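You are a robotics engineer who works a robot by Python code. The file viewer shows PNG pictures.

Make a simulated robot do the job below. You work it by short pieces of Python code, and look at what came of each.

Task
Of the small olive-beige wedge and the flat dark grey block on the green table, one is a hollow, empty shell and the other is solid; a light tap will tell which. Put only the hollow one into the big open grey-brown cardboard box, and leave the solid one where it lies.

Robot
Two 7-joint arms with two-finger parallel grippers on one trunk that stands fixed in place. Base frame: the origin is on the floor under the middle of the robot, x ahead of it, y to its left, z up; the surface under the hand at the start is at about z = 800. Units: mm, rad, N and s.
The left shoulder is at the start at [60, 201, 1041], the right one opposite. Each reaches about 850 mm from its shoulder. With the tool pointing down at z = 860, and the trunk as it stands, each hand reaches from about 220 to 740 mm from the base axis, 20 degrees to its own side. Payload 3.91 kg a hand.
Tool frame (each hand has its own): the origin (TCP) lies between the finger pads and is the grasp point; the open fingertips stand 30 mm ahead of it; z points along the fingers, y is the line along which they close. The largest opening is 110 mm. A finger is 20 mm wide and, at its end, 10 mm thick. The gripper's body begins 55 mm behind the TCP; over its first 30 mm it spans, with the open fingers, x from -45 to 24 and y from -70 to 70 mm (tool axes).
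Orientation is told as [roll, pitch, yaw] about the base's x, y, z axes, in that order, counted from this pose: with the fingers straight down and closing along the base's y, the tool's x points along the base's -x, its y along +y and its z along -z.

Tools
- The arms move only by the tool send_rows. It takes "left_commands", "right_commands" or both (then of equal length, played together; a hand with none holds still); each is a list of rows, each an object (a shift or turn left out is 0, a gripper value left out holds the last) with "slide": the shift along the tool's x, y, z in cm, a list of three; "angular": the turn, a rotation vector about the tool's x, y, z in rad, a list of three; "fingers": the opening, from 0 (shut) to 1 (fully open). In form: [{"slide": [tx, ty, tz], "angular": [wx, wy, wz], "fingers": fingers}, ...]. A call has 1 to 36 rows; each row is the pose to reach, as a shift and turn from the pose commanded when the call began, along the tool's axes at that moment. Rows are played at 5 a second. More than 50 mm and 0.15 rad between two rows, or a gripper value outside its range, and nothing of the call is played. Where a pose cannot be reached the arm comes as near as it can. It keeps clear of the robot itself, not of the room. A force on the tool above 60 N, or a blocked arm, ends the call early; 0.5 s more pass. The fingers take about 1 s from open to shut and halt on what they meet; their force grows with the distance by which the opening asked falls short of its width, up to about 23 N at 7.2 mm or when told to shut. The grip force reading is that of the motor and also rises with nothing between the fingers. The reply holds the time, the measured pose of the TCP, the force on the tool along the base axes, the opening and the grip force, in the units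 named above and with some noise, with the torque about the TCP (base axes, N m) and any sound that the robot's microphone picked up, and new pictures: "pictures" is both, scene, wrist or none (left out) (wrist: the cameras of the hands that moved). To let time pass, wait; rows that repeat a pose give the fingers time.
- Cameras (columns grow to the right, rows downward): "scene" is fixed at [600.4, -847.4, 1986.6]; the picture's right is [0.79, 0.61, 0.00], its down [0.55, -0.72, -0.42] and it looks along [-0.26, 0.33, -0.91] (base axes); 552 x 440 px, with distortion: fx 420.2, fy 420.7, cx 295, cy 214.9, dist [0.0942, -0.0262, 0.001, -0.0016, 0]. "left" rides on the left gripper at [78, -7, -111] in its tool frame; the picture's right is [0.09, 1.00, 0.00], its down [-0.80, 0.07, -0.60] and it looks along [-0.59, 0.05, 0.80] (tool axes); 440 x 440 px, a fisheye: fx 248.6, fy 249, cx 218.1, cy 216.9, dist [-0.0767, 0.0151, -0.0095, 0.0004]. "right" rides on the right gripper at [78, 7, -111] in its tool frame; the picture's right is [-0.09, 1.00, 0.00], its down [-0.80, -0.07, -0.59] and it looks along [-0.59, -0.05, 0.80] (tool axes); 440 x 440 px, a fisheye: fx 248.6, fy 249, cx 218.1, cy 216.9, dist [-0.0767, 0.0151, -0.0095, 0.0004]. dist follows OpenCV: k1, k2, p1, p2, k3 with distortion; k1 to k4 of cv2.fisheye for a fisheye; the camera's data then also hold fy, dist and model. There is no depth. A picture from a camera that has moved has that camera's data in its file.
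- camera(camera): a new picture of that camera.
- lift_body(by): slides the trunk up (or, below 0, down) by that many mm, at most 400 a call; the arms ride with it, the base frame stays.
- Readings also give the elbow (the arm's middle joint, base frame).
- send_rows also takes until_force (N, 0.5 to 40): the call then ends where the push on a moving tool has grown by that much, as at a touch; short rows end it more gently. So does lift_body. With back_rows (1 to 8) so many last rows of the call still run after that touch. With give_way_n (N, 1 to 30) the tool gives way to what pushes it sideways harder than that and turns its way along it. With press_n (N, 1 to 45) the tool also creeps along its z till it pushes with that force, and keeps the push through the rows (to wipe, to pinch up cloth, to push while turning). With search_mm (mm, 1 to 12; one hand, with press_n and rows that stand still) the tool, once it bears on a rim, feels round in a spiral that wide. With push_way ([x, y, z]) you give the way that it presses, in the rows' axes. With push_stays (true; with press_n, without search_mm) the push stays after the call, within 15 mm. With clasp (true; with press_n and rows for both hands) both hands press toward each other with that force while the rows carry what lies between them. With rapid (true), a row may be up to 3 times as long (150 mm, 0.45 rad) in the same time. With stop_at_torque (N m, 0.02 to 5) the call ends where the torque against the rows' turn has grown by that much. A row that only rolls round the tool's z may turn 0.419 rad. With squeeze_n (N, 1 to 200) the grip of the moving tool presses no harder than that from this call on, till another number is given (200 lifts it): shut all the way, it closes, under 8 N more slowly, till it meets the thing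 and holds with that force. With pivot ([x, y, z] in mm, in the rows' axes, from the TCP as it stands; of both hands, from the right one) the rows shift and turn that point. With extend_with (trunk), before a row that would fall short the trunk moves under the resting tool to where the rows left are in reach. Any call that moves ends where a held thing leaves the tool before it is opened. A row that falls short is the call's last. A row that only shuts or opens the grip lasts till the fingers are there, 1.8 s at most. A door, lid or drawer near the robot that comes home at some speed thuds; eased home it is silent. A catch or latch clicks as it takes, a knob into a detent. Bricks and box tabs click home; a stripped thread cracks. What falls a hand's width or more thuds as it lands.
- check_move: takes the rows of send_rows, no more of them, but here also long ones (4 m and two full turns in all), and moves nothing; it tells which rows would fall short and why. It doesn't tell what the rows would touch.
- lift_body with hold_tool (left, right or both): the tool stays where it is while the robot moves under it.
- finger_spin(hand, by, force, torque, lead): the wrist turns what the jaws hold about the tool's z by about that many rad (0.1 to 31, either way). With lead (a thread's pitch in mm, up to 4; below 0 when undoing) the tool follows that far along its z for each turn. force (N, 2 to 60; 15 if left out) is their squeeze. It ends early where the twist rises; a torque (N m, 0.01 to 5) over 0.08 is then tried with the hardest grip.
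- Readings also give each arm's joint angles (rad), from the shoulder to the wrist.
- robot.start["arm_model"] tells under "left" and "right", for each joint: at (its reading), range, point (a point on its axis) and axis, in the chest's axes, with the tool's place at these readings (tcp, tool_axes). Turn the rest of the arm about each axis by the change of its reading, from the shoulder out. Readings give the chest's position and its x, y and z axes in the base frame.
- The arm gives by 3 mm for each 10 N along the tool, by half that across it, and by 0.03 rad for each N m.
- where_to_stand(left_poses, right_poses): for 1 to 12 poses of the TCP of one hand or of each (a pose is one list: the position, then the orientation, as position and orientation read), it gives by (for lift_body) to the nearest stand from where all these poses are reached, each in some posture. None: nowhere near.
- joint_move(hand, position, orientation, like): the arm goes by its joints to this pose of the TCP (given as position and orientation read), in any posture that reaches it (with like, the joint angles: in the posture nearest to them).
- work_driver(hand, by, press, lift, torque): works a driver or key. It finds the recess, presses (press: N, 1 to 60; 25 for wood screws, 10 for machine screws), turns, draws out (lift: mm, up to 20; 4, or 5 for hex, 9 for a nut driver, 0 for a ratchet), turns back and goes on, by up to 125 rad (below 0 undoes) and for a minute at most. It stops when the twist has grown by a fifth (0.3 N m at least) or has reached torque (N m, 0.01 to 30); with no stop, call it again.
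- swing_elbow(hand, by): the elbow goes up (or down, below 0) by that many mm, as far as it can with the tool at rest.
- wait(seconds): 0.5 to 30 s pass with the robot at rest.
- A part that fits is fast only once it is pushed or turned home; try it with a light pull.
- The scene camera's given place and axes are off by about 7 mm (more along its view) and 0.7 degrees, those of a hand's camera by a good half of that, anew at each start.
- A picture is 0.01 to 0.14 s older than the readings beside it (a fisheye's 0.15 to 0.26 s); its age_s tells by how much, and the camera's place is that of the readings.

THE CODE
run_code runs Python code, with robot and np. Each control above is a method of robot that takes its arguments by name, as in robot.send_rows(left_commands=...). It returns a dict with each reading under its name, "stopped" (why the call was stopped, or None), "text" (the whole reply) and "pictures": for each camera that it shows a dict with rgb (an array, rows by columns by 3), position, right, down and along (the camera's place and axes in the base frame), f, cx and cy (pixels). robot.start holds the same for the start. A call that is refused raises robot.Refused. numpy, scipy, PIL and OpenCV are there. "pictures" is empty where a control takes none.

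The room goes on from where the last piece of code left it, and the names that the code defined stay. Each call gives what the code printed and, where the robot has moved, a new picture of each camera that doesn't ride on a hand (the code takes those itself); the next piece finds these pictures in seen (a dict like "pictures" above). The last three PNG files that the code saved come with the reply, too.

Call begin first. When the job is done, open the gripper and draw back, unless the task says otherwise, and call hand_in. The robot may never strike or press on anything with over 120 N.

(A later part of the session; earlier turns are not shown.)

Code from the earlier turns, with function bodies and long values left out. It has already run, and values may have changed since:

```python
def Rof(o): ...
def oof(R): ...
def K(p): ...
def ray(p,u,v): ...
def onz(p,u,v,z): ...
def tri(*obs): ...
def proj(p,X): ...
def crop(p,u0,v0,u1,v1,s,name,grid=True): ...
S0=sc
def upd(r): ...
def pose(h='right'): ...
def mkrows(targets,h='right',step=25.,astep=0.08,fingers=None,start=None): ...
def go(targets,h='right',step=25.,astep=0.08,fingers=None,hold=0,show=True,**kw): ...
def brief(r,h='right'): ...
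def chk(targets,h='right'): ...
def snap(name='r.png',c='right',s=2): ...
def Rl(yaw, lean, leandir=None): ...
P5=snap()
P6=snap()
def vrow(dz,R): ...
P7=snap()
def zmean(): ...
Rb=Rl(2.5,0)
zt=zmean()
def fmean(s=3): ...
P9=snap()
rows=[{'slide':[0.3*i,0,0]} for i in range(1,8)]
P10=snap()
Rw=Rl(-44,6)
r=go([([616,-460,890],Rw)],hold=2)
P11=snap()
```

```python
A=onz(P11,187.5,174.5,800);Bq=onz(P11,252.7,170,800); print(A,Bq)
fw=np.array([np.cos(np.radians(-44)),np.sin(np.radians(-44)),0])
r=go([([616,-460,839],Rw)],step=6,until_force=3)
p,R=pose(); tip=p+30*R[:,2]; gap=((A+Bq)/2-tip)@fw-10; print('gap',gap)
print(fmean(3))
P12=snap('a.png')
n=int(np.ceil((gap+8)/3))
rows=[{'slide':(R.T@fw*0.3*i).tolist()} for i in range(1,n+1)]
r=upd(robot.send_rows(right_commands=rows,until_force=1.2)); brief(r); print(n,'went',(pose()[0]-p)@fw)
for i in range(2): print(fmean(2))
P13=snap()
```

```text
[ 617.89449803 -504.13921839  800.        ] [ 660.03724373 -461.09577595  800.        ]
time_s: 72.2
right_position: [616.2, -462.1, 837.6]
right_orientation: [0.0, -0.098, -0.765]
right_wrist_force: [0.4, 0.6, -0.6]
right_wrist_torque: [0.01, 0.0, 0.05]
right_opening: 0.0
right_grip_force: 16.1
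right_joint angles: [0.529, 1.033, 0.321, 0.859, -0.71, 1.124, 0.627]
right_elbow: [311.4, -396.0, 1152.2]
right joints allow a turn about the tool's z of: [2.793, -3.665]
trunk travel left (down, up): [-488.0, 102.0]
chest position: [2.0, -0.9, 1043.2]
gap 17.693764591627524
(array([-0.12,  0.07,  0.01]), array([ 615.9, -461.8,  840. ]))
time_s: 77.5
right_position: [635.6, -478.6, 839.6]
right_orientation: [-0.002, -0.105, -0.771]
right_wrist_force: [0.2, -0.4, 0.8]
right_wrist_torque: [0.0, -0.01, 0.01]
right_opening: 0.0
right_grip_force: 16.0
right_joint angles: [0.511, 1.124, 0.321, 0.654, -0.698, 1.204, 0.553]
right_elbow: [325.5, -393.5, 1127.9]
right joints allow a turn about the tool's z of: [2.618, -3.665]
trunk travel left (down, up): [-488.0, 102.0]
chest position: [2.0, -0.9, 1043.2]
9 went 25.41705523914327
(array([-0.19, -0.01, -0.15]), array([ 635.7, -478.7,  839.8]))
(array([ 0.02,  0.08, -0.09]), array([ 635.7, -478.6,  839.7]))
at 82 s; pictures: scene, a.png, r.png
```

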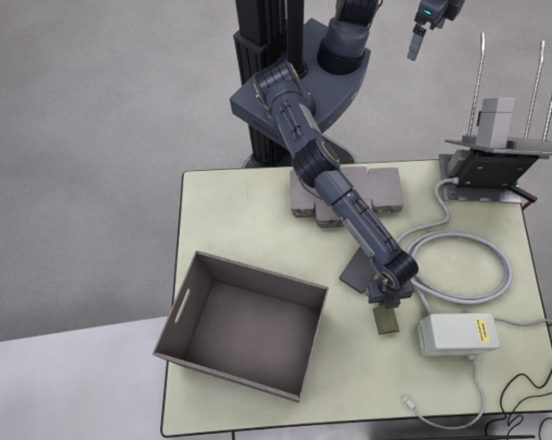

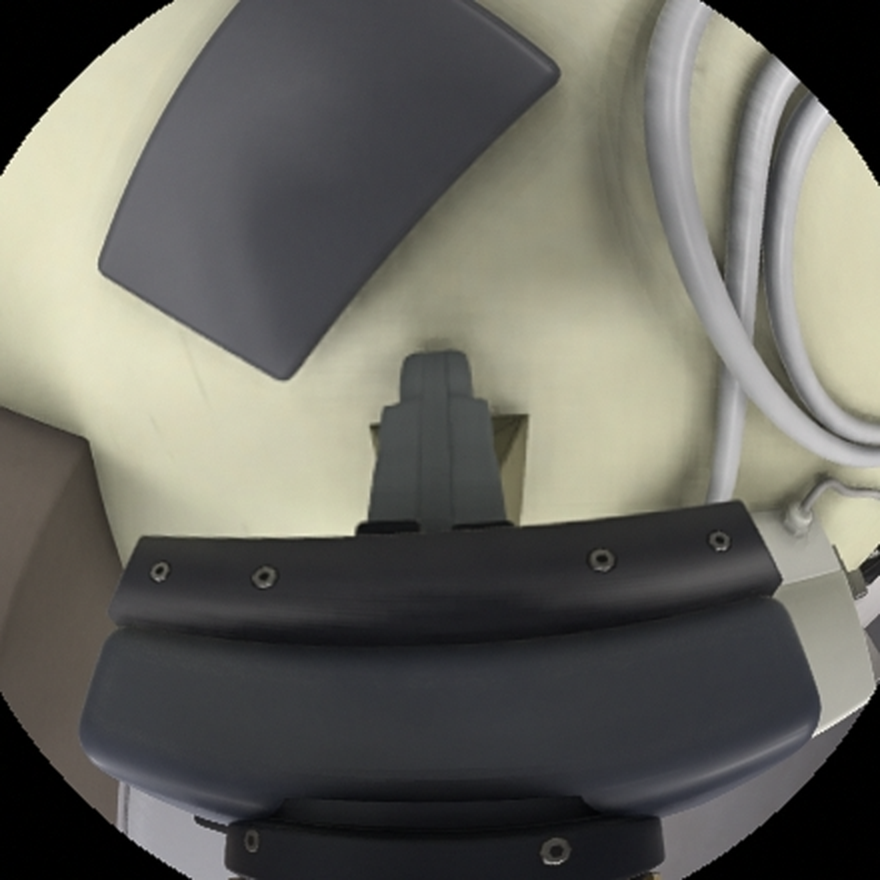

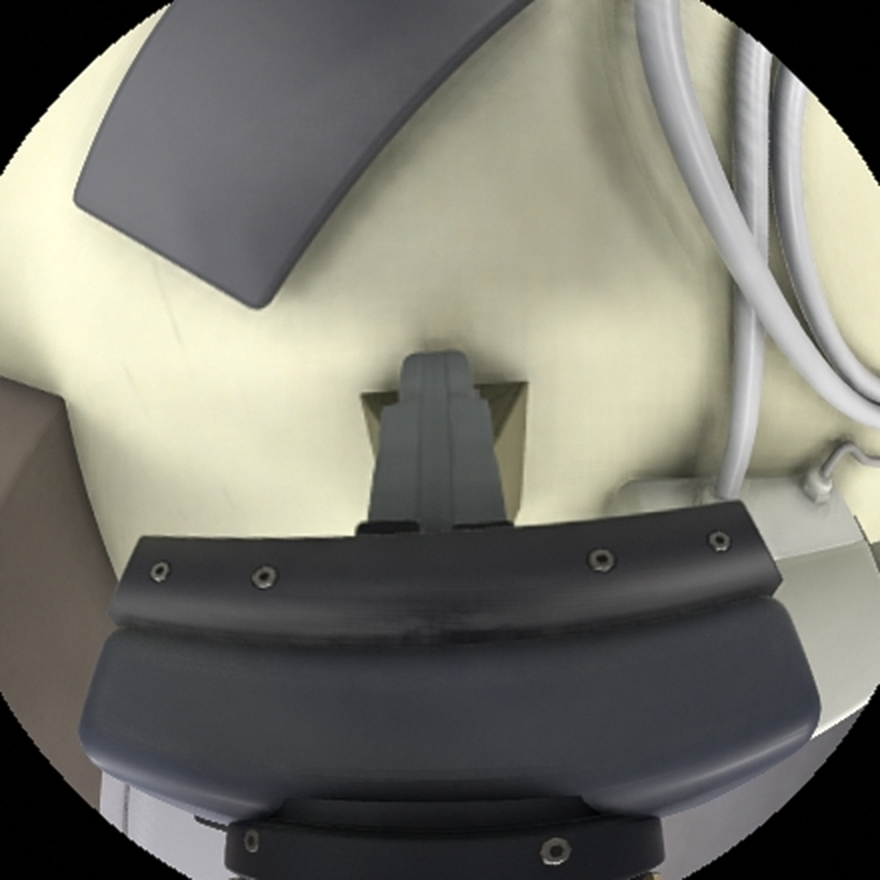

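```python
pc=pose()[0].copy(); R=pose()[1]
def hrows(vec,dist,step): 
    n=int(np.ceil(abs(dist)/step)); return [{'slide':(R.T@vec*dist/10*i/n).tolist()} for i in range(1,n+1)]
for dist in (-14,10,-10):
    r=upd(robot.send_rows(right_commands=hrows(fw,dist,2),until_force=0.5)); print(dist,r['stopped'],(pose()[0]-pc)@fw)
rem=-(pose()[0]-pc)@fw
r=upd(robot.send_rows(right_commands=hrows(fw,rem+4,2),until_force=0.5)); brief(r); print(r['stopped'],(pose()[0]-pc)@fw)
P14=snap()
```

```text
-14 None -14.861789651303141
10 None -3.5522724279099194
-10 None -13.179800704273731
time_s: 88.2
right_position: [637.4, -481.6, 839.8]
right_orientation: [0.002, -0.108, -0.773]
right_wrist_force: [0.8, 0.1, -0.2]
right_wrist_torque: [0.01, 0.0, -0.04]
right_opening: 0.0
right_grip_force: 16.0
right_joint angles: [0.522, 1.14, 0.361, 0.63, -0.735, 1.218, 0.552]
right_elbow: [324.9, -394.9, 1124.5]
right joints allow a turn about the tool's z of: [2.618, -3.491]
trunk travel left (down, up): [-488.0, 102.0]
chest position: [3.3, -1.1, 1044.4]
None 3.3068527719526495
at 88 s; pictures: scene, r.png
```

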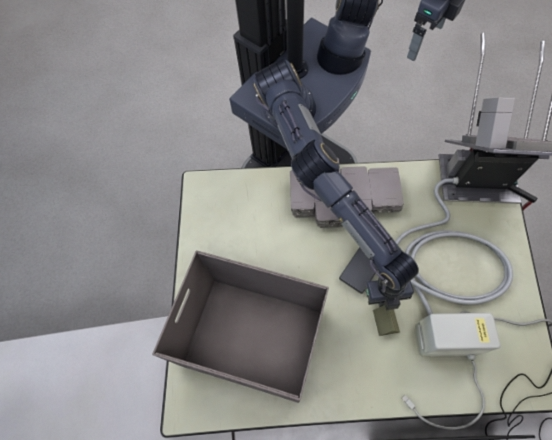

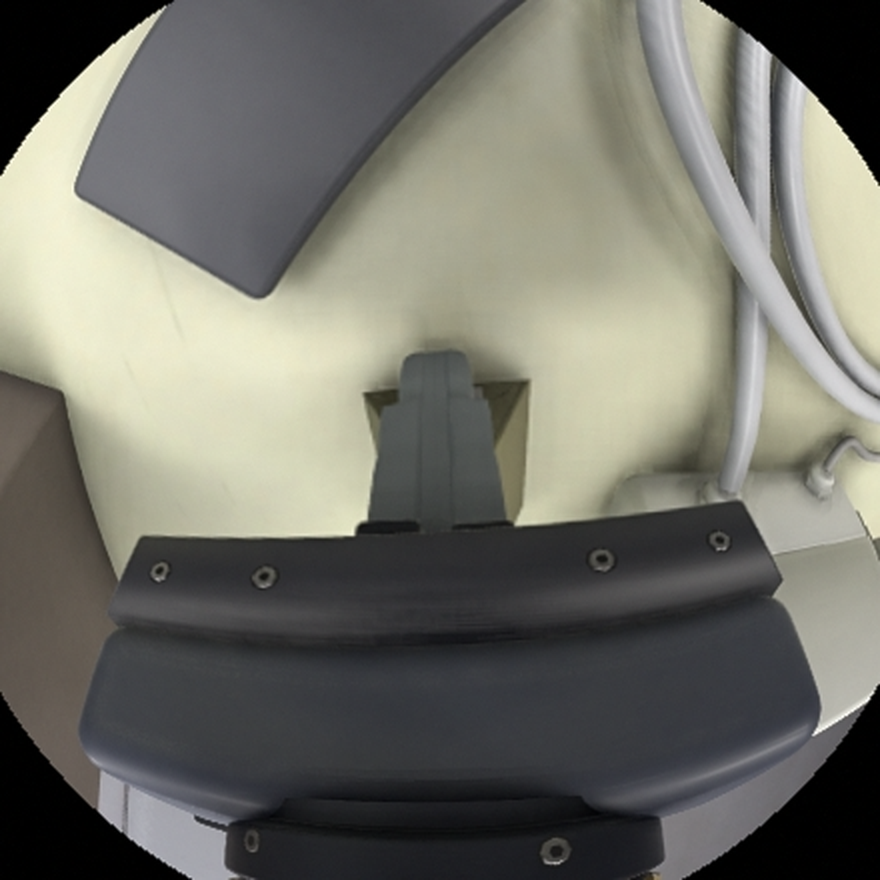

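```python
print([onz(S0,*uv,800).round() for uv in [(318,227),(344,226),(371,216),(402,210)]])
go([(pose()[0]-15*fw,None),(pose()[0]-15*fw+[0,0,60],None)],show=False)
Rb=Rl(2,0)
go([([476,-434,895],Rb)],hold=2,show=False)
P15=snap('a.png')
r=go([([476,-434,837],Rb)],step=6,until_force=3)
P16=snap()
```

```text
[array([ 346., -399.,  800.]), array([ 408., -348.,  800.]), array([ 455., -269.,  800.]), array([ 520., -194.,  800.])]
time_s: 95.0
right_position: [475.3, -435.3, 836.7]
right_orientation: [0.0, -0.001, 0.04]
right_wrist_force: [-0.7, 0.2, -0.7]
right_wrist_torque: [-0.02, -0.02, 0.02]
right_opening: 0.0
right_grip_force: 15.7
right_joint angles: [0.798, 0.738, 0.482, 1.508, -0.806, 0.958, -0.01]
right_elbow: [219.0, -439.8, 1224.1]
right joints allow a turn about the tool's z of: [4.189, -3.142]
trunk travel left (down, up): [-488.0, 102.0]
chest position: [2.1, -1.8, 1043.5]
at 95 s; pictures: scene, a.png, r.png
```

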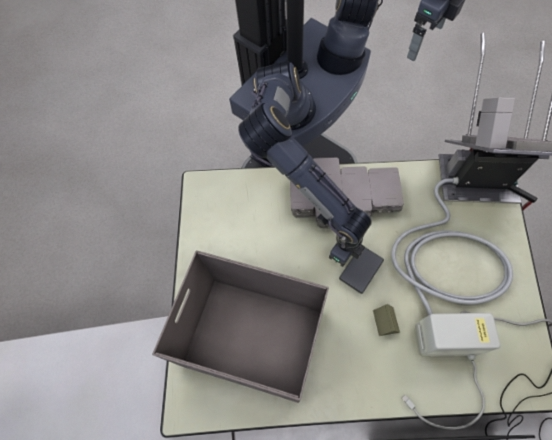

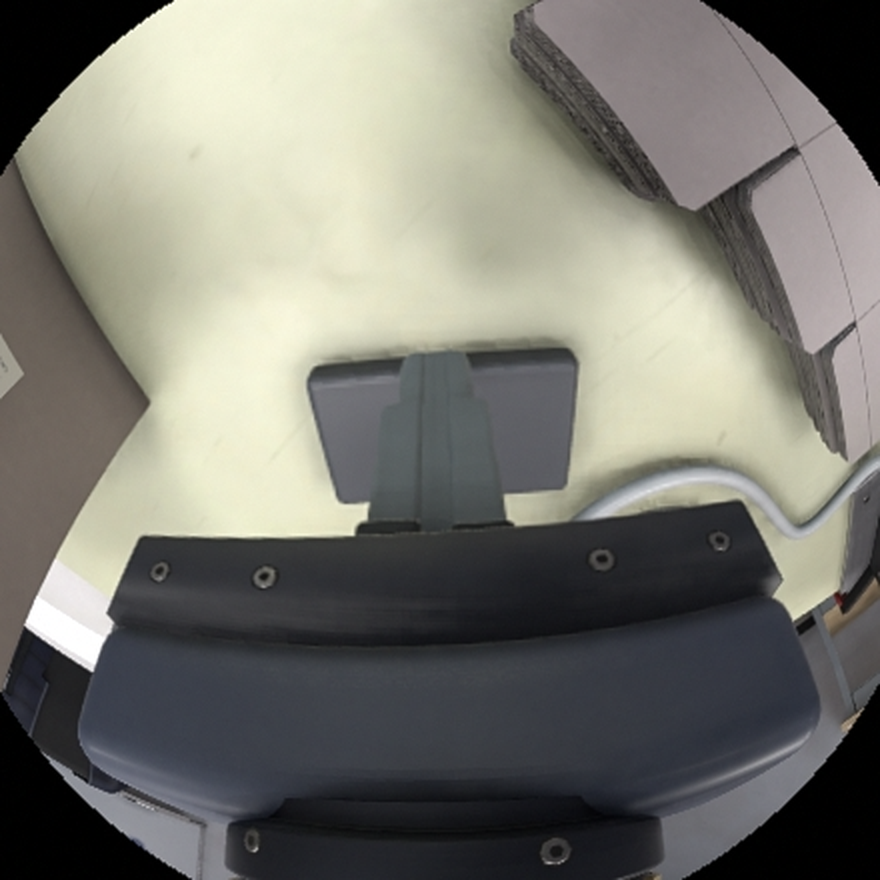

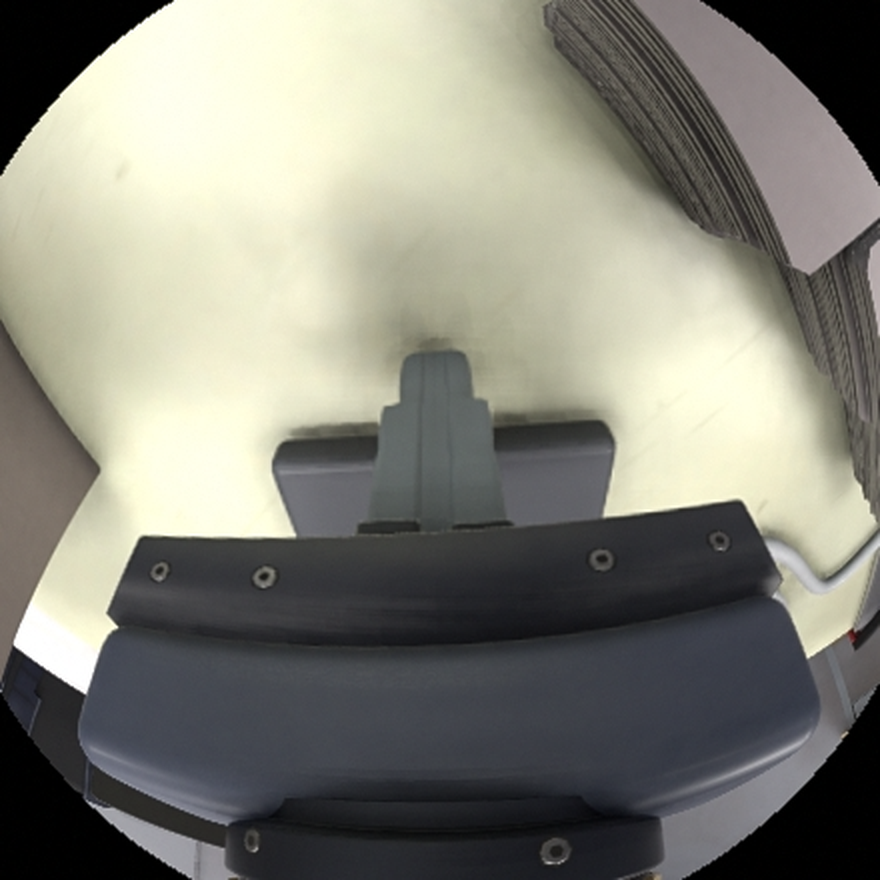

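```python
upd(robot.wait(seconds=0.5))
pc,R=pose(); fb=np.array([np.cos(np.radians(2)),np.sin(np.radians(2)),0])
print(onz(P16,143,220,803),onz(P16,301,210,803))
r=upd(robot.send_rows(right_commands=hrows(fb,23,2),until_force=0.5)); brief(r); print(r['stopped'],(pose()[0]-pc)@fb)
print(fmean(2))
P17=snap()
```

```text
[ 503.6565567  -492.81090147  803.        ] [ 500.09836873 -373.56526038  803.        ]
time_s: 97.9
right_position: [489.1, -434.4, 836.3]
right_orientation: [0.001, 0.002, 0.035]
right_wrist_force: [0.1, -0.9, -0.6]
right_wrist_torque: [0.01, 0.0, -0.01]
right_opening: 0.0
right_grip_force: 16.1
right_joint angles: [0.771, 0.77, 0.478, 1.45, -0.799, 0.984, -0.014]
right_elbow: [229.9, -438.0, 1214.4]
right joints allow a turn about the tool's z of: [4.189, -3.142]
trunk travel left (down, up): [-488.0, 102.0]
chest position: [2.1, -1.8, 1043.5]
stopped in row 9 (right hand): the force on the tool changed by as much as was asked; the commanded pose now lies on the row's line, as far along as the tool got
stopped in row 9 (right hand): the force on the tool changed by as much as was asked; the commanded pose now lies on the row's line, as far along as the tool got 13.719573927523658
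(array([-0.02, -0.07, -0.14]), array([ 489.1, -434.4,  836.2]))
at 100 s; pictures: scene, r.png
```

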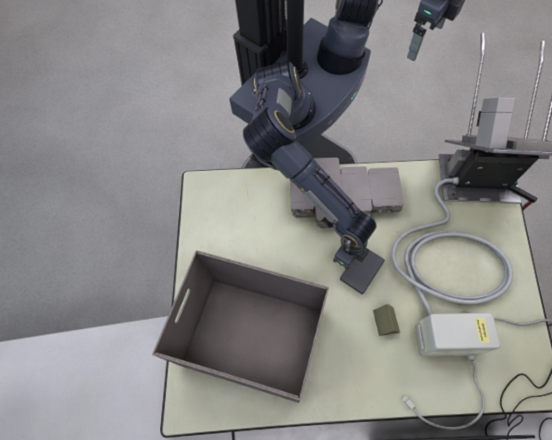

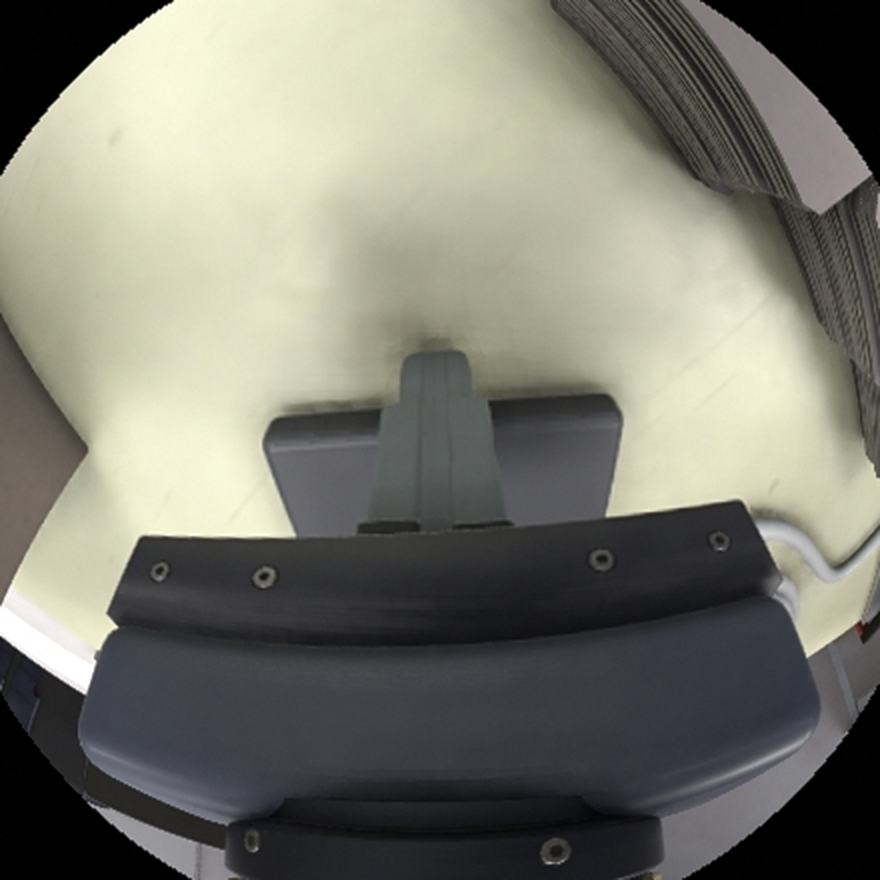

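```python
for f in (0.5,0.7,0.9):
    upd(robot.send_rows(right_commands=hrows(fb,-5,2.5)))
    x=pose()[0][0]
    r=upd(robot.send_rows(right_commands=hrows(fb,498.5-x,1.5),until_force=f)); print(f,x,'->',pose()[0],r['stopped'])
    if r['stopped'] is None: break
P18=snap()
```

```text
0.5 483.5 -> [ 491.5 -432.8  836.5] stopped in row 7 (right hand): the force on the tool changed by as much as was asked; the commanded pose now lies on the row's line, as far along as the tool got
0.7 486.9 -> [ 493.3 -433.8  837.4] stopped in row 6 (right hand): the force on the tool changed by as much as was asked; the commanded pose now lies on the row's line, as far along as the tool got
0.9 488.4 -> [ 497.3 -433.8  837.4] stopped in row 7 (right hand): the force on the tool changed by as much as was asked; the commanded pose now lies on the row's line, as far along as the tool got
at 108 s; pictures: scene, r.png
```

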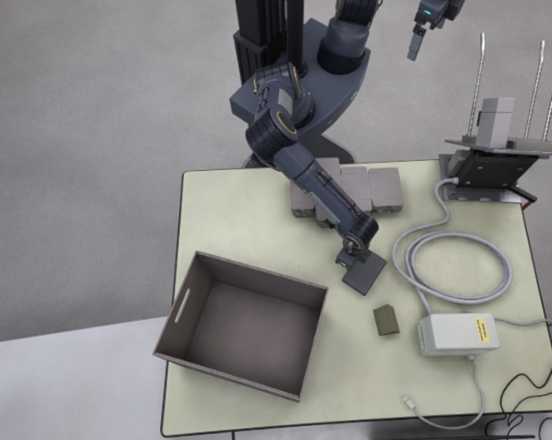

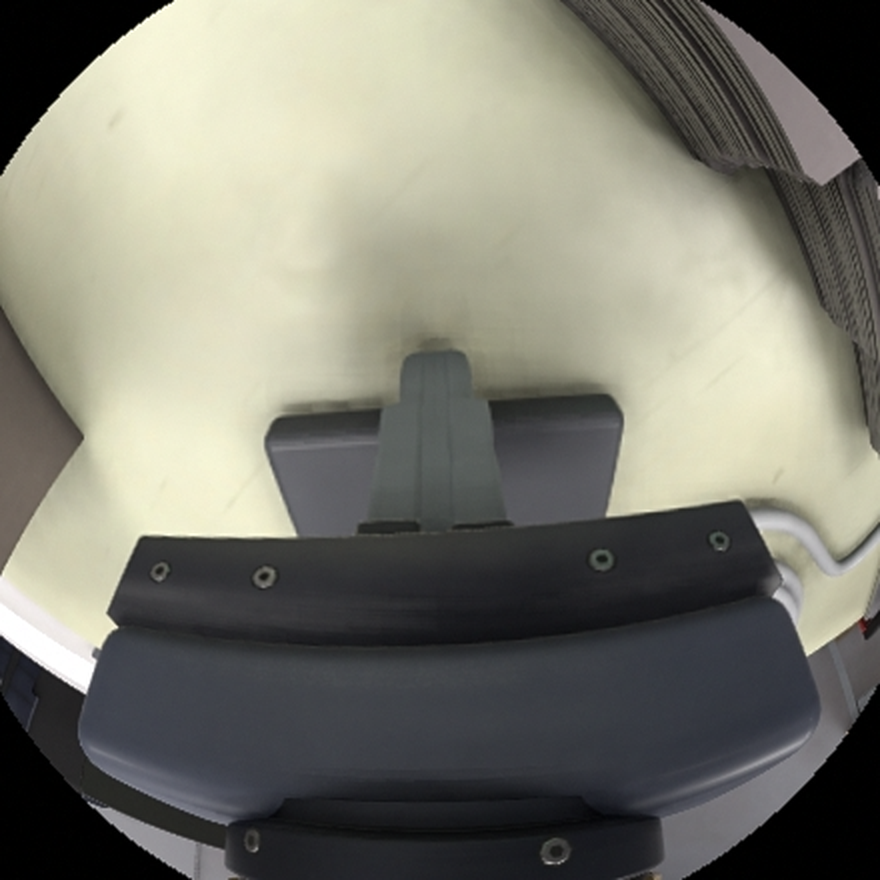

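```python
go([(pose()[0]-8*fb,None),(pose()[0]-8*fb+[0,0,55],None),([631,-432,892],Rb)],hold=1,show=False)
r=go([([631,-432,837],Rb)],step=6,until_force=3,show=False); print(r['stopped'])
upd(robot.wait(seconds=0.5)); pc,R=pose(); print(pc)
P19=snap('a.png')
r=upd(robot.send_rows(right_commands=hrows(fb,-48,50)*2+hrows(fb,-20,50)*2)); print(r['text'])
P20=snap()
```

```text
None
[ 631.2 -430.9  837.5]
time_s: 114.6
left_position: [374.9, -37.1, 1275.4]
left_orientation: [0.002, 0.001, -0.001]
left_wrist_force: [-0.4, 0.3, 0.0]
left_wrist_torque: [0.03, 0.03, 0.02]
left_opening: 110.0
left_grip_force: 0.1
left_joint angles: [-0.96, 0.559, -0.178, 0.88, -0.161, 1.96, 0.754]
left_elbow: [165.1, 163.1, 1361.0]
right_position: [614.9, -433.8, 837.5]
right_orientation: [-0.003, 0.0, 0.034]
right_wrist_force: [-0.1, -0.3, -0.1]
right_wrist_torque: [0.03, -0.02, 0.03]
right_opening: 0.0
right_grip_force: 15.9
right_joint angles: [0.545, 1.084, 0.463, 0.81, -0.784, 1.262, -0.138]
right_elbow: [314.2, -401.2, 1140.4]
right joints allow a turn about the tool's z of: [3.316, -2.967]
trunk travel left (down, up): [-488.0, 102.0]
chest position: [2.1, -2.0, 1044.2]
chest axes: [[1.0, -0.0002, -0.002], [0.0002, 1.0, 0.0013], [0.002, -0.0013, 1.0]]
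at 115 s; pictures: scene, a.png, r.png
```

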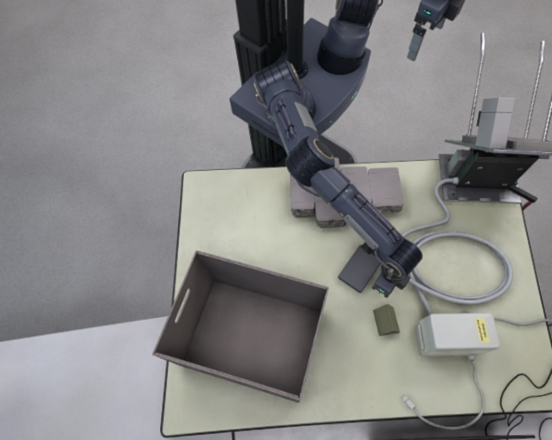

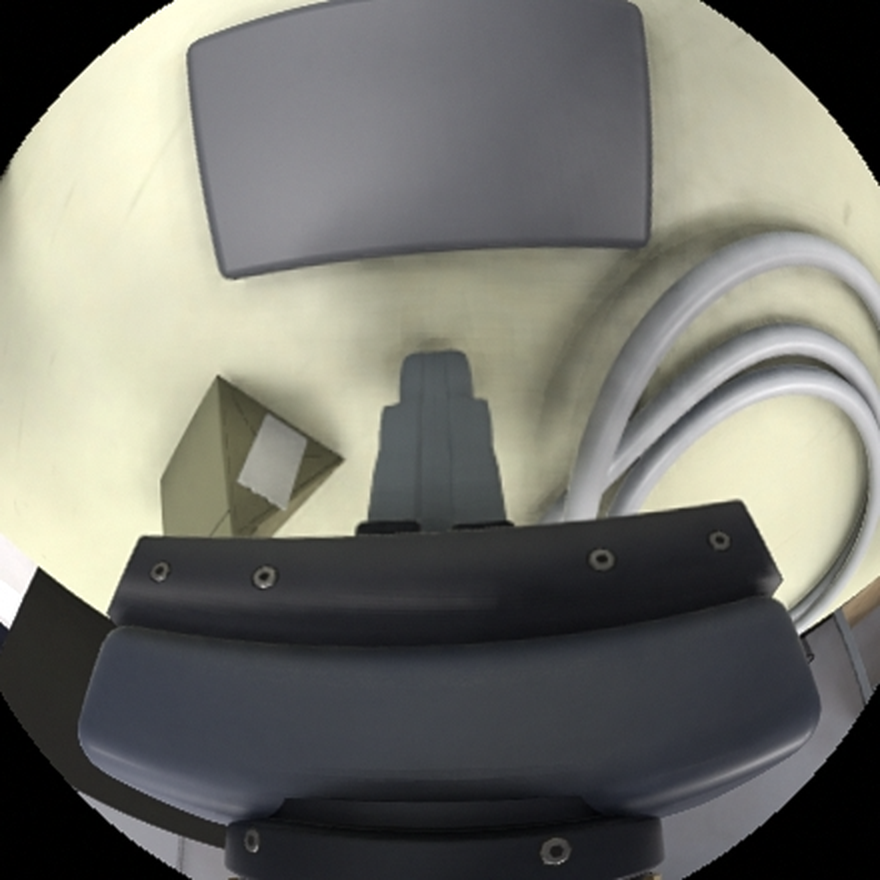

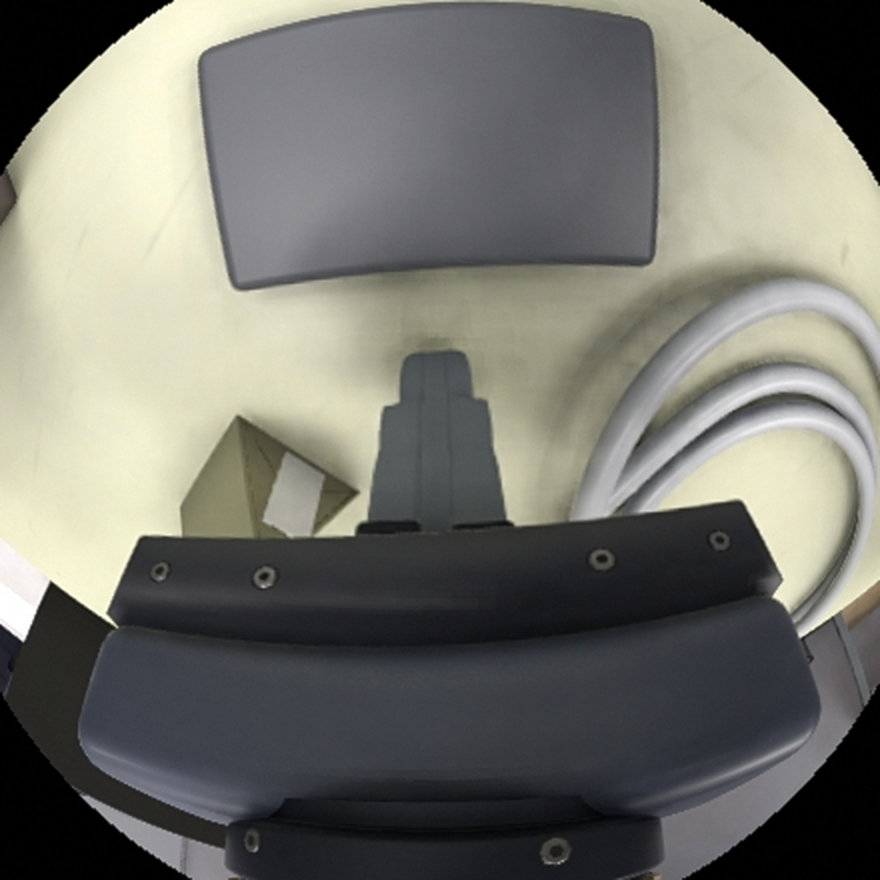

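```python
c20=[onz(P20,*uv,815).round(1)[:2] for uv in [(98,27),(328,9),(328,134),(116,146)]]; print(c20)
go([(pose()[0]+[0,0,55],None),([436,-435,892],Rb)],hold=1,show=False)
r=go([([436,-435,837],Rb)],step=6,until_force=3,show=False); print(r['stopped'])
upd(robot.wait(seconds=0.5)); pc,R=pose(); print(pc)
d=499.5-pc[0]
r=upd(robot.send_rows(right_commands=hrows(fb,d,150)*2+hrows(fb,d-25,150)*2,rapid=True)); print(r['text'])
go([(pose()[0]+[0,0,60],None),([560,-440,930],Rl(-10,0))],hold=2,show=False)
r=go([([610,-465,950],Rl(-25,0))],hold=2,fingers=1)
P21=snap()
```

```text
[array([ 497. , -497.4]), array([ 492.8, -367.3]), array([ 575.6, -367.3]), array([ 577.3, -495.8])]
None
[ 435.3 -435.1  837.5]
time_s: 121.4
left_position: [375.7, -35.6, 1275.1]
left_orientation: [0.002, 0.001, -0.001]
left_wrist_force: [-0.3, 0.5, -0.3]
left_wrist_torque: [-0.01, 0.04, -0.01]
left_opening: 110.0
left_grip_force: 0.0
left_joint angles: [-0.958, 0.559, -0.178, 0.878, -0.161, 1.96, 0.752]
left_elbow: [163.5, 161.2, 1363.0]
right_position: [475.9, -434.9, 836.7]
right_orientation: [0.008, 0.0, 0.036]
right_wrist_force: [0.2, 0.0, -0.1]
right_wrist_torque: [0.0, -0.02, 0.01]
right_opening: 0.0
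right_grip_force: 15.7
right_joint angles: [0.792, 0.737, 0.469, 1.499, -0.785, 0.956, -0.024]
right_elbow: [218.5, -440.2, 1223.8]
right joints allow a turn about the tool's z of: [4.189, -3.142]
trunk travel left (down, up): [-488.0, 102.0]
chest position: [2.0, -2.0, 1044.1]
chest axes: [[1.0, 0.0002, -0.0019], [-0.0002, 1.0, 0.0013], [0.0019, -0.0013, 1.0]]
time_s: 124.6
right_position: [608.5, -465.3, 950.2]
right_orientation: [0.005, -0.002, -0.438]
right_wrist_force: [-0.2, -0.7, -0.1]
right_mean force: [-0.41, -0.62, 0.53]
right_wrist_torque: [0.01, 0.02, -0.02]
right_opening: 110.0
right_grip_force: 0.1
right_joint angles: [0.496, 0.965, 0.426, 0.635, -0.682, 1.496, 0.201]
right_elbow: [300.7, -390.9, 1177.3]
right joints allow a turn about the tool's z of: [2.967, -3.316]
trunk travel left (down, up): [-488.0, 102.0]
chest position: [2.2, -2.0, 1044.2]
at 125 s; pictures: scene, r.png
```

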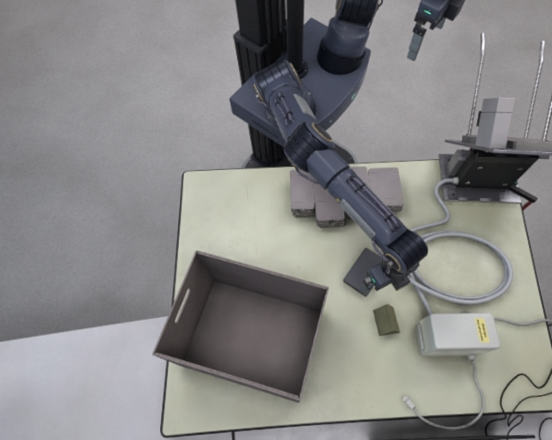

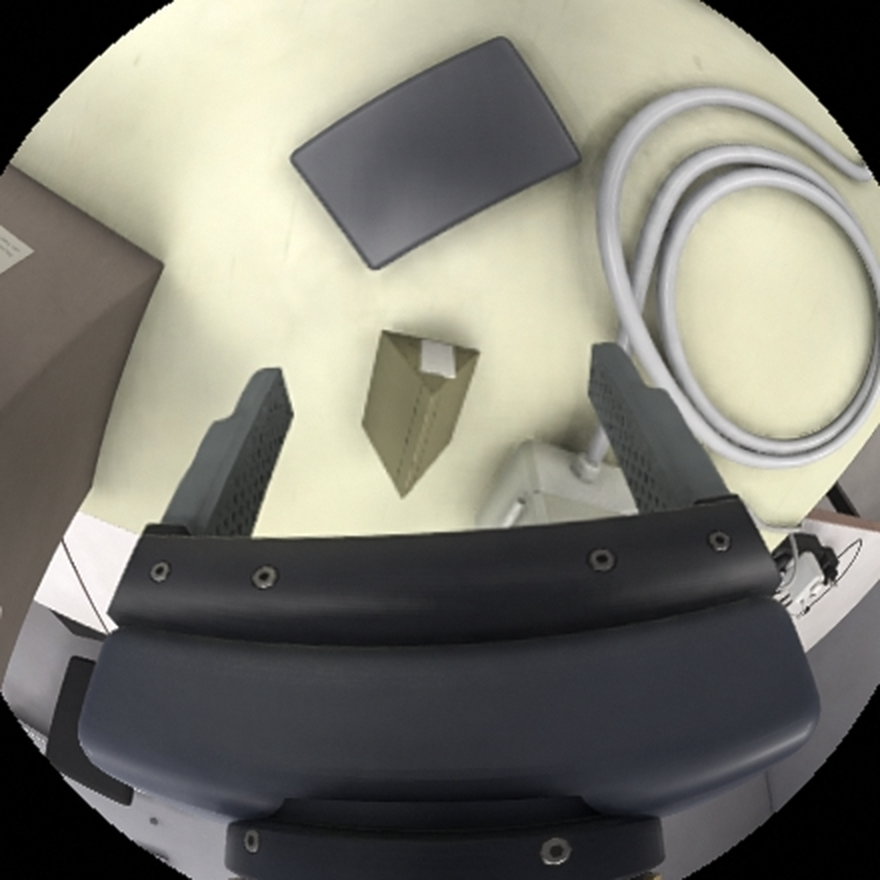

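```python
cw=np.array([onz(P21,*uv,800) for uv in [(191.5,165),(240,175.5),(181,212),(226,219.5)]]); print(cw.round(1))
rr=np.array([onz(P21,*uv,862) for uv in [(217,196),(201.5,249)]]); print(rr.round(1))
wc=cw.mean(0); ax=(cw[2]+cw[3]-cw[0]-cw[1])/2; Lw=np.linalg.norm(ax); ax/=Lw; ang=np.degrees(np.arctan2(ax[1],ax[0])); print(wc,Lw,ang)
for lean in (6,8,10,12):
    Rg=Rl(ang+90,lean,ang)
    tip=wc+ax*(Lw/2+9-55); tip[2]=822
    tcp=tip-30*Rg[:,2]
    print(lean,tcp.round(1)); chk([([600,-465,950],Rl(ang+90,lean,ang)),(tcp+[0,0,65],Rg),(tcp,Rg)])
```

```text
[[ 628.  -515.1  800. ]
 [ 668.6 -473.2  800. ]
 [ 676.7 -563.7  800. ]
 [ 716.9 -519.3  800. ]]
[[ 646.3 -491.8  862. ]
 [ 697.1 -541.5  862. ]]
[ 672.53356028 -517.8116971   800.        ] 67.81143734242809 -44.29340872047762
6 [ 661.6 -507.2  851.8]
right hand would fall short: row 11, 12, 13 (row 11: joint 4 at its end (1 is at the shoulder); short by 12.0 mm and 0.0 rad; no clear posture reaches the last pose from here; it does with the tool turned by [-0.367, -0.367, 0.0] rad about the base axes; with extend_with the robot looks for a place from which the rows are in reach)
8 [ 660.9 -506.5  851.7]
every row is in reach
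10 [ 660.1 -505.7  851.5]
every row is in reach
12 [ 659.4 -505.   851.3]
every row is in reach
at 125 s; pictures: scene
```

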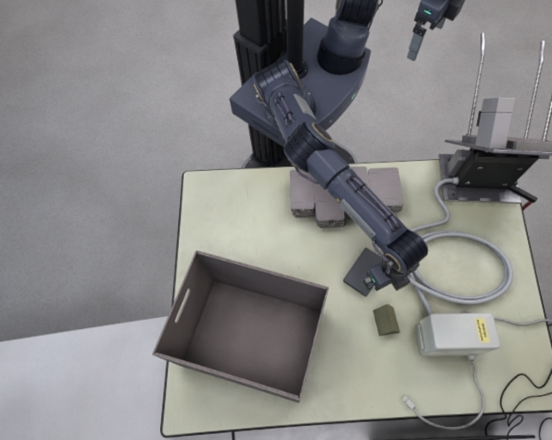

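```python
Rg=Rl(ang+90,10,ang)
tip=wc+ax*(Lw/2+14-55); tip[2]=822
tcp=tip-30*Rg[:,2]
r=go([([610,-470,950],Rg),(tcp+[0,0,65],Rg)],hold=2,fingers=1)
P22=snap()
```

```text
time_s: 128.9
right_position: [664.7, -509.8, 914.4]
right_orientation: [-0.174, 0.0, 0.793]
right_wrist_force: [0.0, 0.4, -0.5]
right_mean force: [0.08, -0.09, 0.44]
right_wrist_torque: [-0.02, -0.01, -0.02]
right_opening: 110.0
right_grip_force: 0.0
right_joint angles: [0.443, 1.223, 0.513, 0.204, -0.885, 1.454, -1.168]
right_elbow: [347.5, -368.1, 1104.2]
right joints allow a turn about the tool's z of: [4.189, -1.745]
trunk travel left (down, up): [-488.0, 102.0]
chest position: [2.2, -2.0, 1044.4]
at 129 s; pictures: scene, r.png
```

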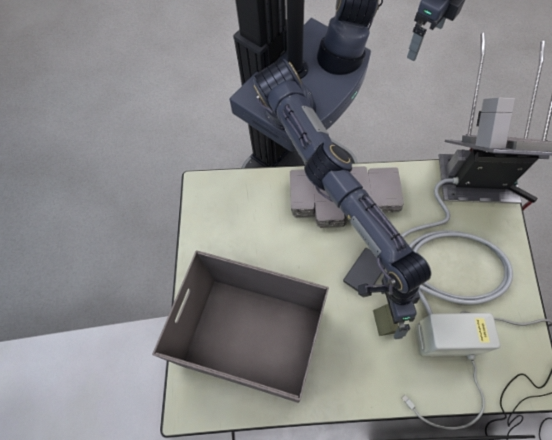

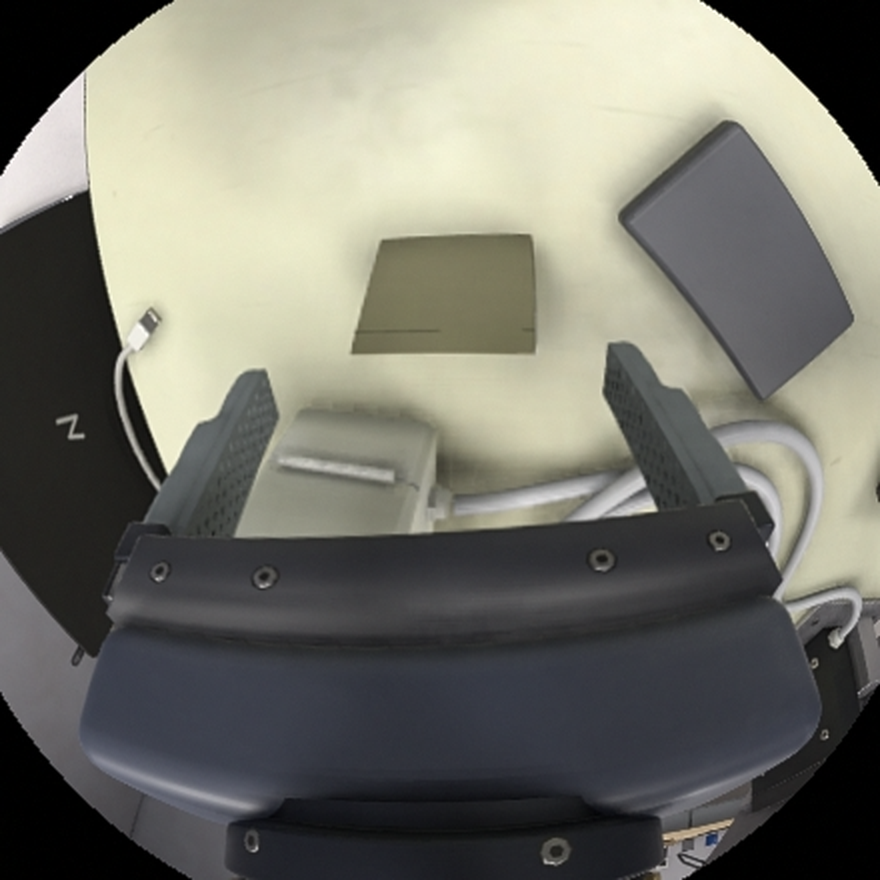

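```python
print([onz(P22,*uv,800).round(1) for uv in [(190.5,120),(266,117)]],[onz(P22,*uv,862).round(1) for uv in [(175.5,176.5),(268,176.5)]])
r=go([(tcp,Rg)],step=6,until_force=2)
upd(robot.wait(seconds=0.5)); print(pose()[0])
P23=snap()
```

```text
[array([ 678.7, -559.3,  800. ]), array([ 627.6, -509.7,  800. ])] [array([ 698.6, -537.5,  862. ]), array([ 648. , -487.8,  862. ])]
time_s: 132.0
right_position: [664.6, -512.2, 852.5]
right_orientation: [-0.172, 0.0, 0.799]
right_wrist_force: [0.1, -0.3, -0.2]
right_wrist_torque: [-0.02, 0.02, -0.02]
right_opening: 110.0
right_grip_force: 0.1
right_joint angles: [0.49, 1.283, 0.497, 0.278, -0.876, 1.33, -1.143]
right_elbow: [343.1, -382.3, 1081.1]
right joints allow a turn about the tool's z of: [4.189, -1.745]
trunk travel left (down, up): [-488.0, 102.0]
chest position: [2.4, -2.0, 1044.4]
[ 664.6 -512.2  852.7]
at 132 s; pictures: scene, r.png
```

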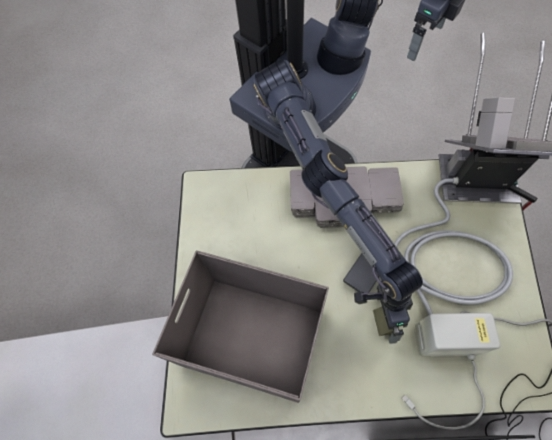

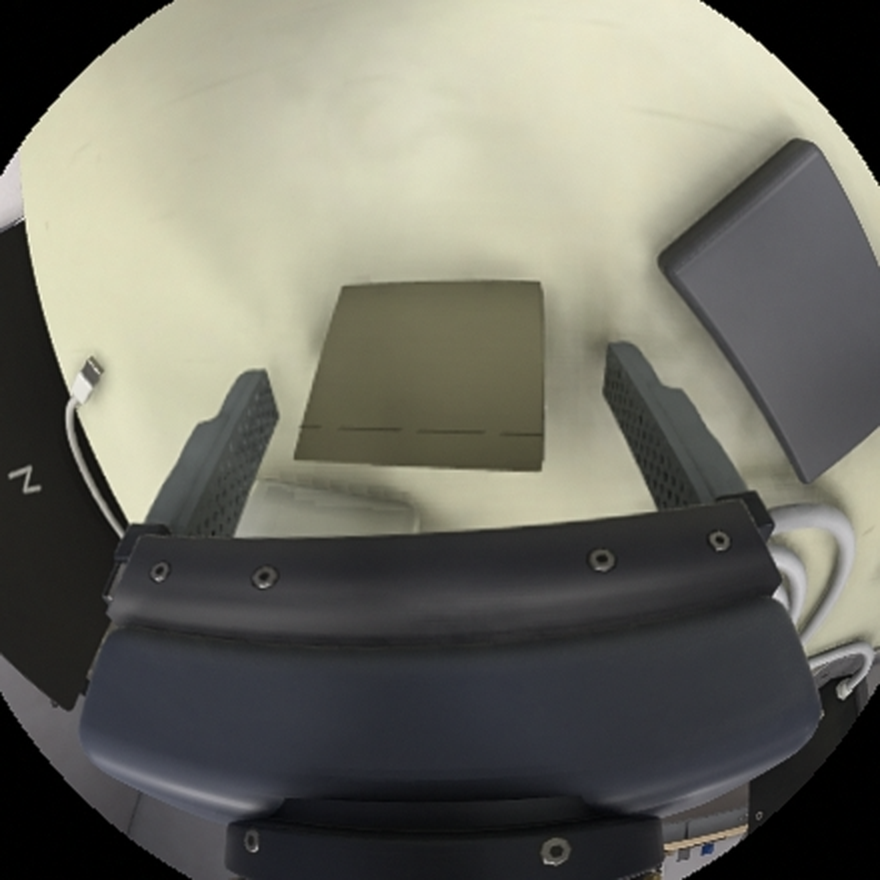

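```python
p,R=pose()
Rg2=Rl(ang+90,4,ang)
t1=np.array([p[0],p[1],861.])-3*ax; t2=t1-25*ax+[0,0,-3]
chk([(t1,Rg),(t2,Rg2)])
go([(t1,Rg)],step=5,show=False)
r=go([(t2,Rg2)],step=2,until_force=0.5); print(r['stopped'])
P24=snap()
print([onz(P24,*uv,800).round(1) for uv in []])
```

```text
every row is in reach
time_s: 135.8
right_position: [651.3, -498.3, 860.4]
right_orientation: [-0.117, 0.0, 0.8]
right_wrist_force: [-0.7, 0.3, 1.4]
right_wrist_torque: [0.0, 0.0, -0.02]
right_opening: 110.0
right_grip_force: 0.0
right_joint angles: [0.513, 1.216, 0.499, 0.407, -0.853, 1.349, -1.093]
right_elbow: [336.0, -385.4, 1102.5]
right joints allow a turn about the tool's z of: [4.189, -1.92]
trunk travel left (down, up): [-488.0, 102.0]
chest position: [2.3, -2.0, 1044.4]
stopped in row 9 (right hand): the force on the tool changed by as much as was asked; the commanded pose now lies on the row's line, as far along as the tool got
stopped in row 9 (right hand): the force on the tool changed by as much as was asked; the commanded pose now lies on the row's line, as far along as the tool got
[]
at 136 s; pictures: scene, r.png
```

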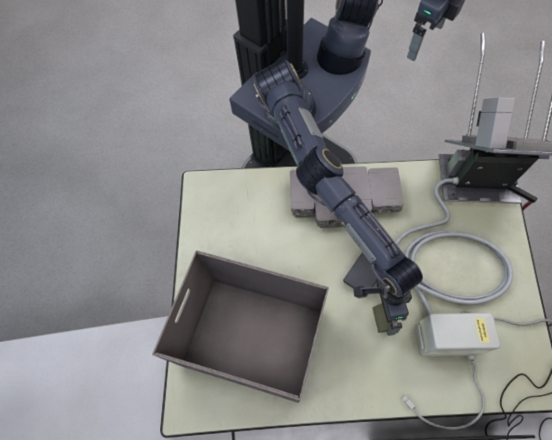

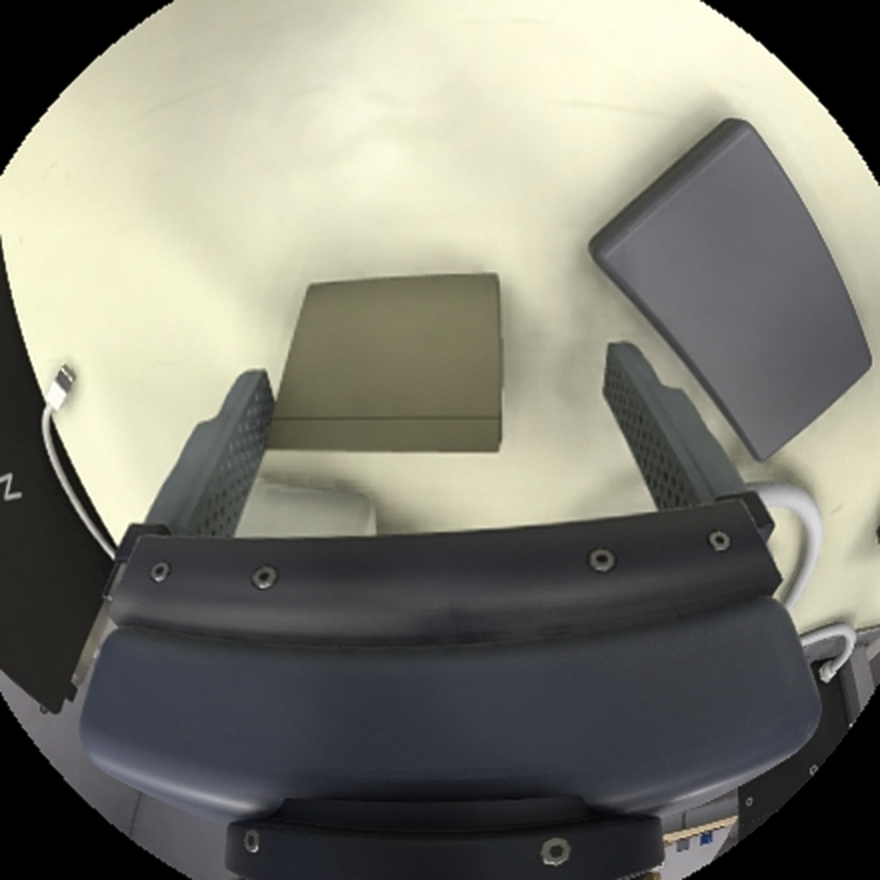

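```python
print(fmean(2))
print([onz(P24,*uv,800).round(1) for uv in [(154.5,142),(249.5,136.5)]])
print([onz(P23,*uv,800).round(1) for uv in [(171,143),(271,141)]])
R=pose()[1]
upd(robot.send_rows(right_commands=hrows(ax,4,2)))
print(fmean(2))
pc=pose()[0].copy()
r=upd(robot.send_rows(right_commands=hrows(ax,-14,1.5),until_force=0.5)); brief(r); print((pose()[0]-pc)@ax)
print(fmean(2))
P25=snap()
```

```text
(array([0.18, 0.13, 0.08]), array([ 651.3, -498.3,  860.4]))
[array([ 673.9, -553.9,  800. ]), array([ 623. , -503.8,  800. ])]
[array([ 679.5, -559.4,  800. ]), array([ 628.4, -509.5,  800. ])]
(array([-0.09, -0.03,  0.03]), array([ 654.7, -501.5,  857.5]))
time_s: 142.8
right_position: [643.6, -491.7, 859.1]
right_orientation: [-0.117, 0.0, 0.799]
right_wrist_force: [-0.1, 0.0, 0.3]
right_wrist_torque: [-0.02, 0.02, 0.01]
right_opening: 110.0
right_grip_force: 0.0
right_joint angles: [0.538, 1.161, 0.494, 0.534, -0.852, 1.304, -1.038]
right_elbow: [325.1, -396.4, 1114.8]
right joints allow a turn about the tool's z of: [4.189, -1.92]
trunk travel left (down, up): [-488.0, 102.0]
chest position: [2.3, -2.0, 1044.4]
-14.788744014076258
(array([ 0.  ,  0.15, -0.23]), array([ 643.7, -491.6,  859.3]))
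at 145 s; pictures: scene, r.png
```

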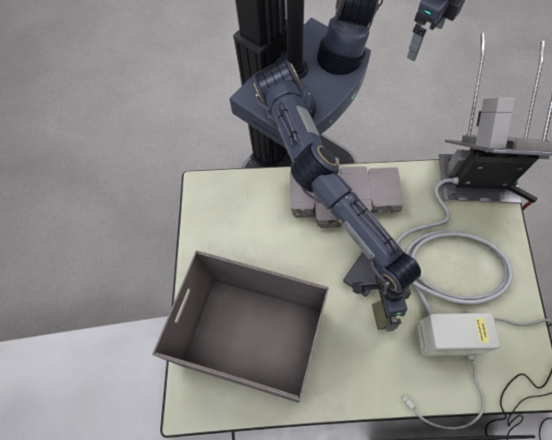

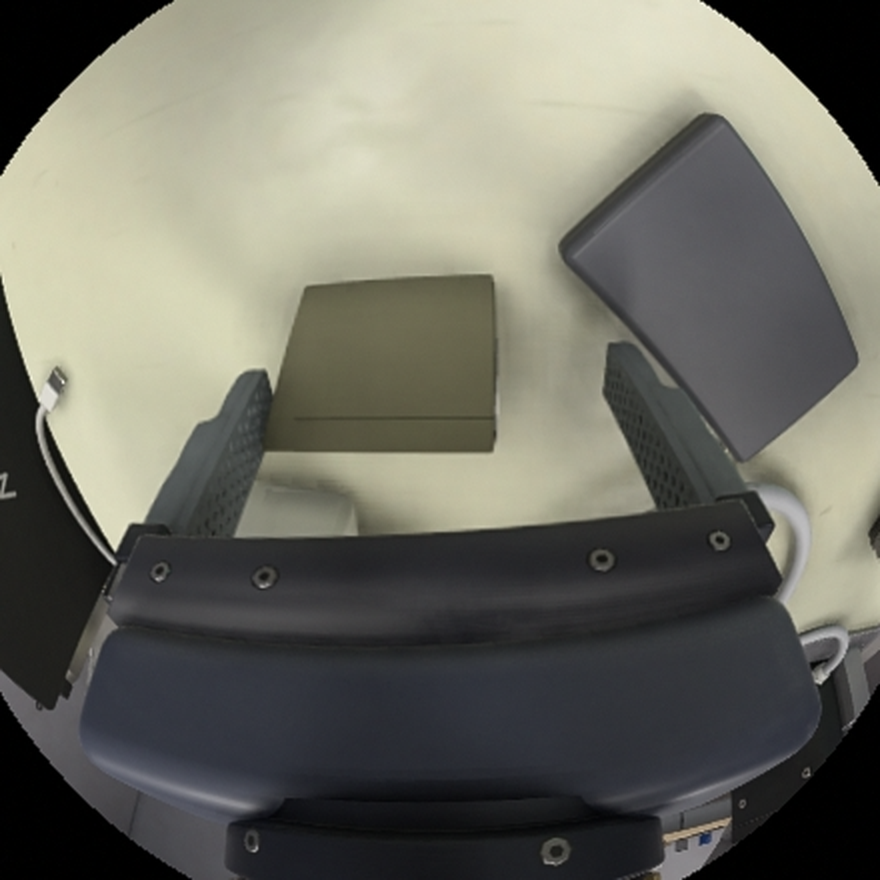

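```python
e=np.array([onz(P25,*uv,800) for uv in [(152.5,143),(246.5,137)]]); t=np.array([onz(P25,*uv,862) for uv in [(247,226)]]); print(e.round(1),t.round(1))
side=np.array([-ax[1],ax[0],0])
wc2=e.mean(0)+side*29.5; print(wc2)
Rg3=Rl(ang+90,7,ang)
tc=wc2-1.0*ax; tc[2]=860
chk([(tc,Rg3)])
r=go([(tc,Rg3)],step=5,until_force=2)
r=upd(robot.send_rows(right_commands=[{'fingers':0.85}]*3))
base,_=fmean(12); print('baseline',base,pose()[0])
P26=snap()
```

```text
[[ 668.3 -547.7  800. ]
 [ 617.3 -497.8  800. ]] [[ 638.4 -475.6  862. ]]
[ 663.41860026 -501.65276523  800.        ]
every row is in reach
time_s: 146.3
right_position: [663.0, -501.7, 859.9]
right_orientation: [-0.114, -0.003, 0.8]
right_wrist_force: [0.1, 0.2, 1.0]
right_wrist_torque: [0.01, 0.0, 0.02]
right_opening: 110.0
right_grip_force: 0.1
right_joint angles: [0.445, 1.339, 0.492, 0.12, -0.845, 1.449, -1.203]
right_elbow: [357.6, -360.3, 1067.6]
right joints allow a turn about the tool's z of: [4.189, -1.745]
trunk travel left (down, up): [-488.0, 102.0]
chest position: [2.4, -2.0, 1044.4]
baseline [ 0.   -0.05  0.07] [ 662.7 -501.6  860.1]
at 160 s; pictures: scene, r.png
```

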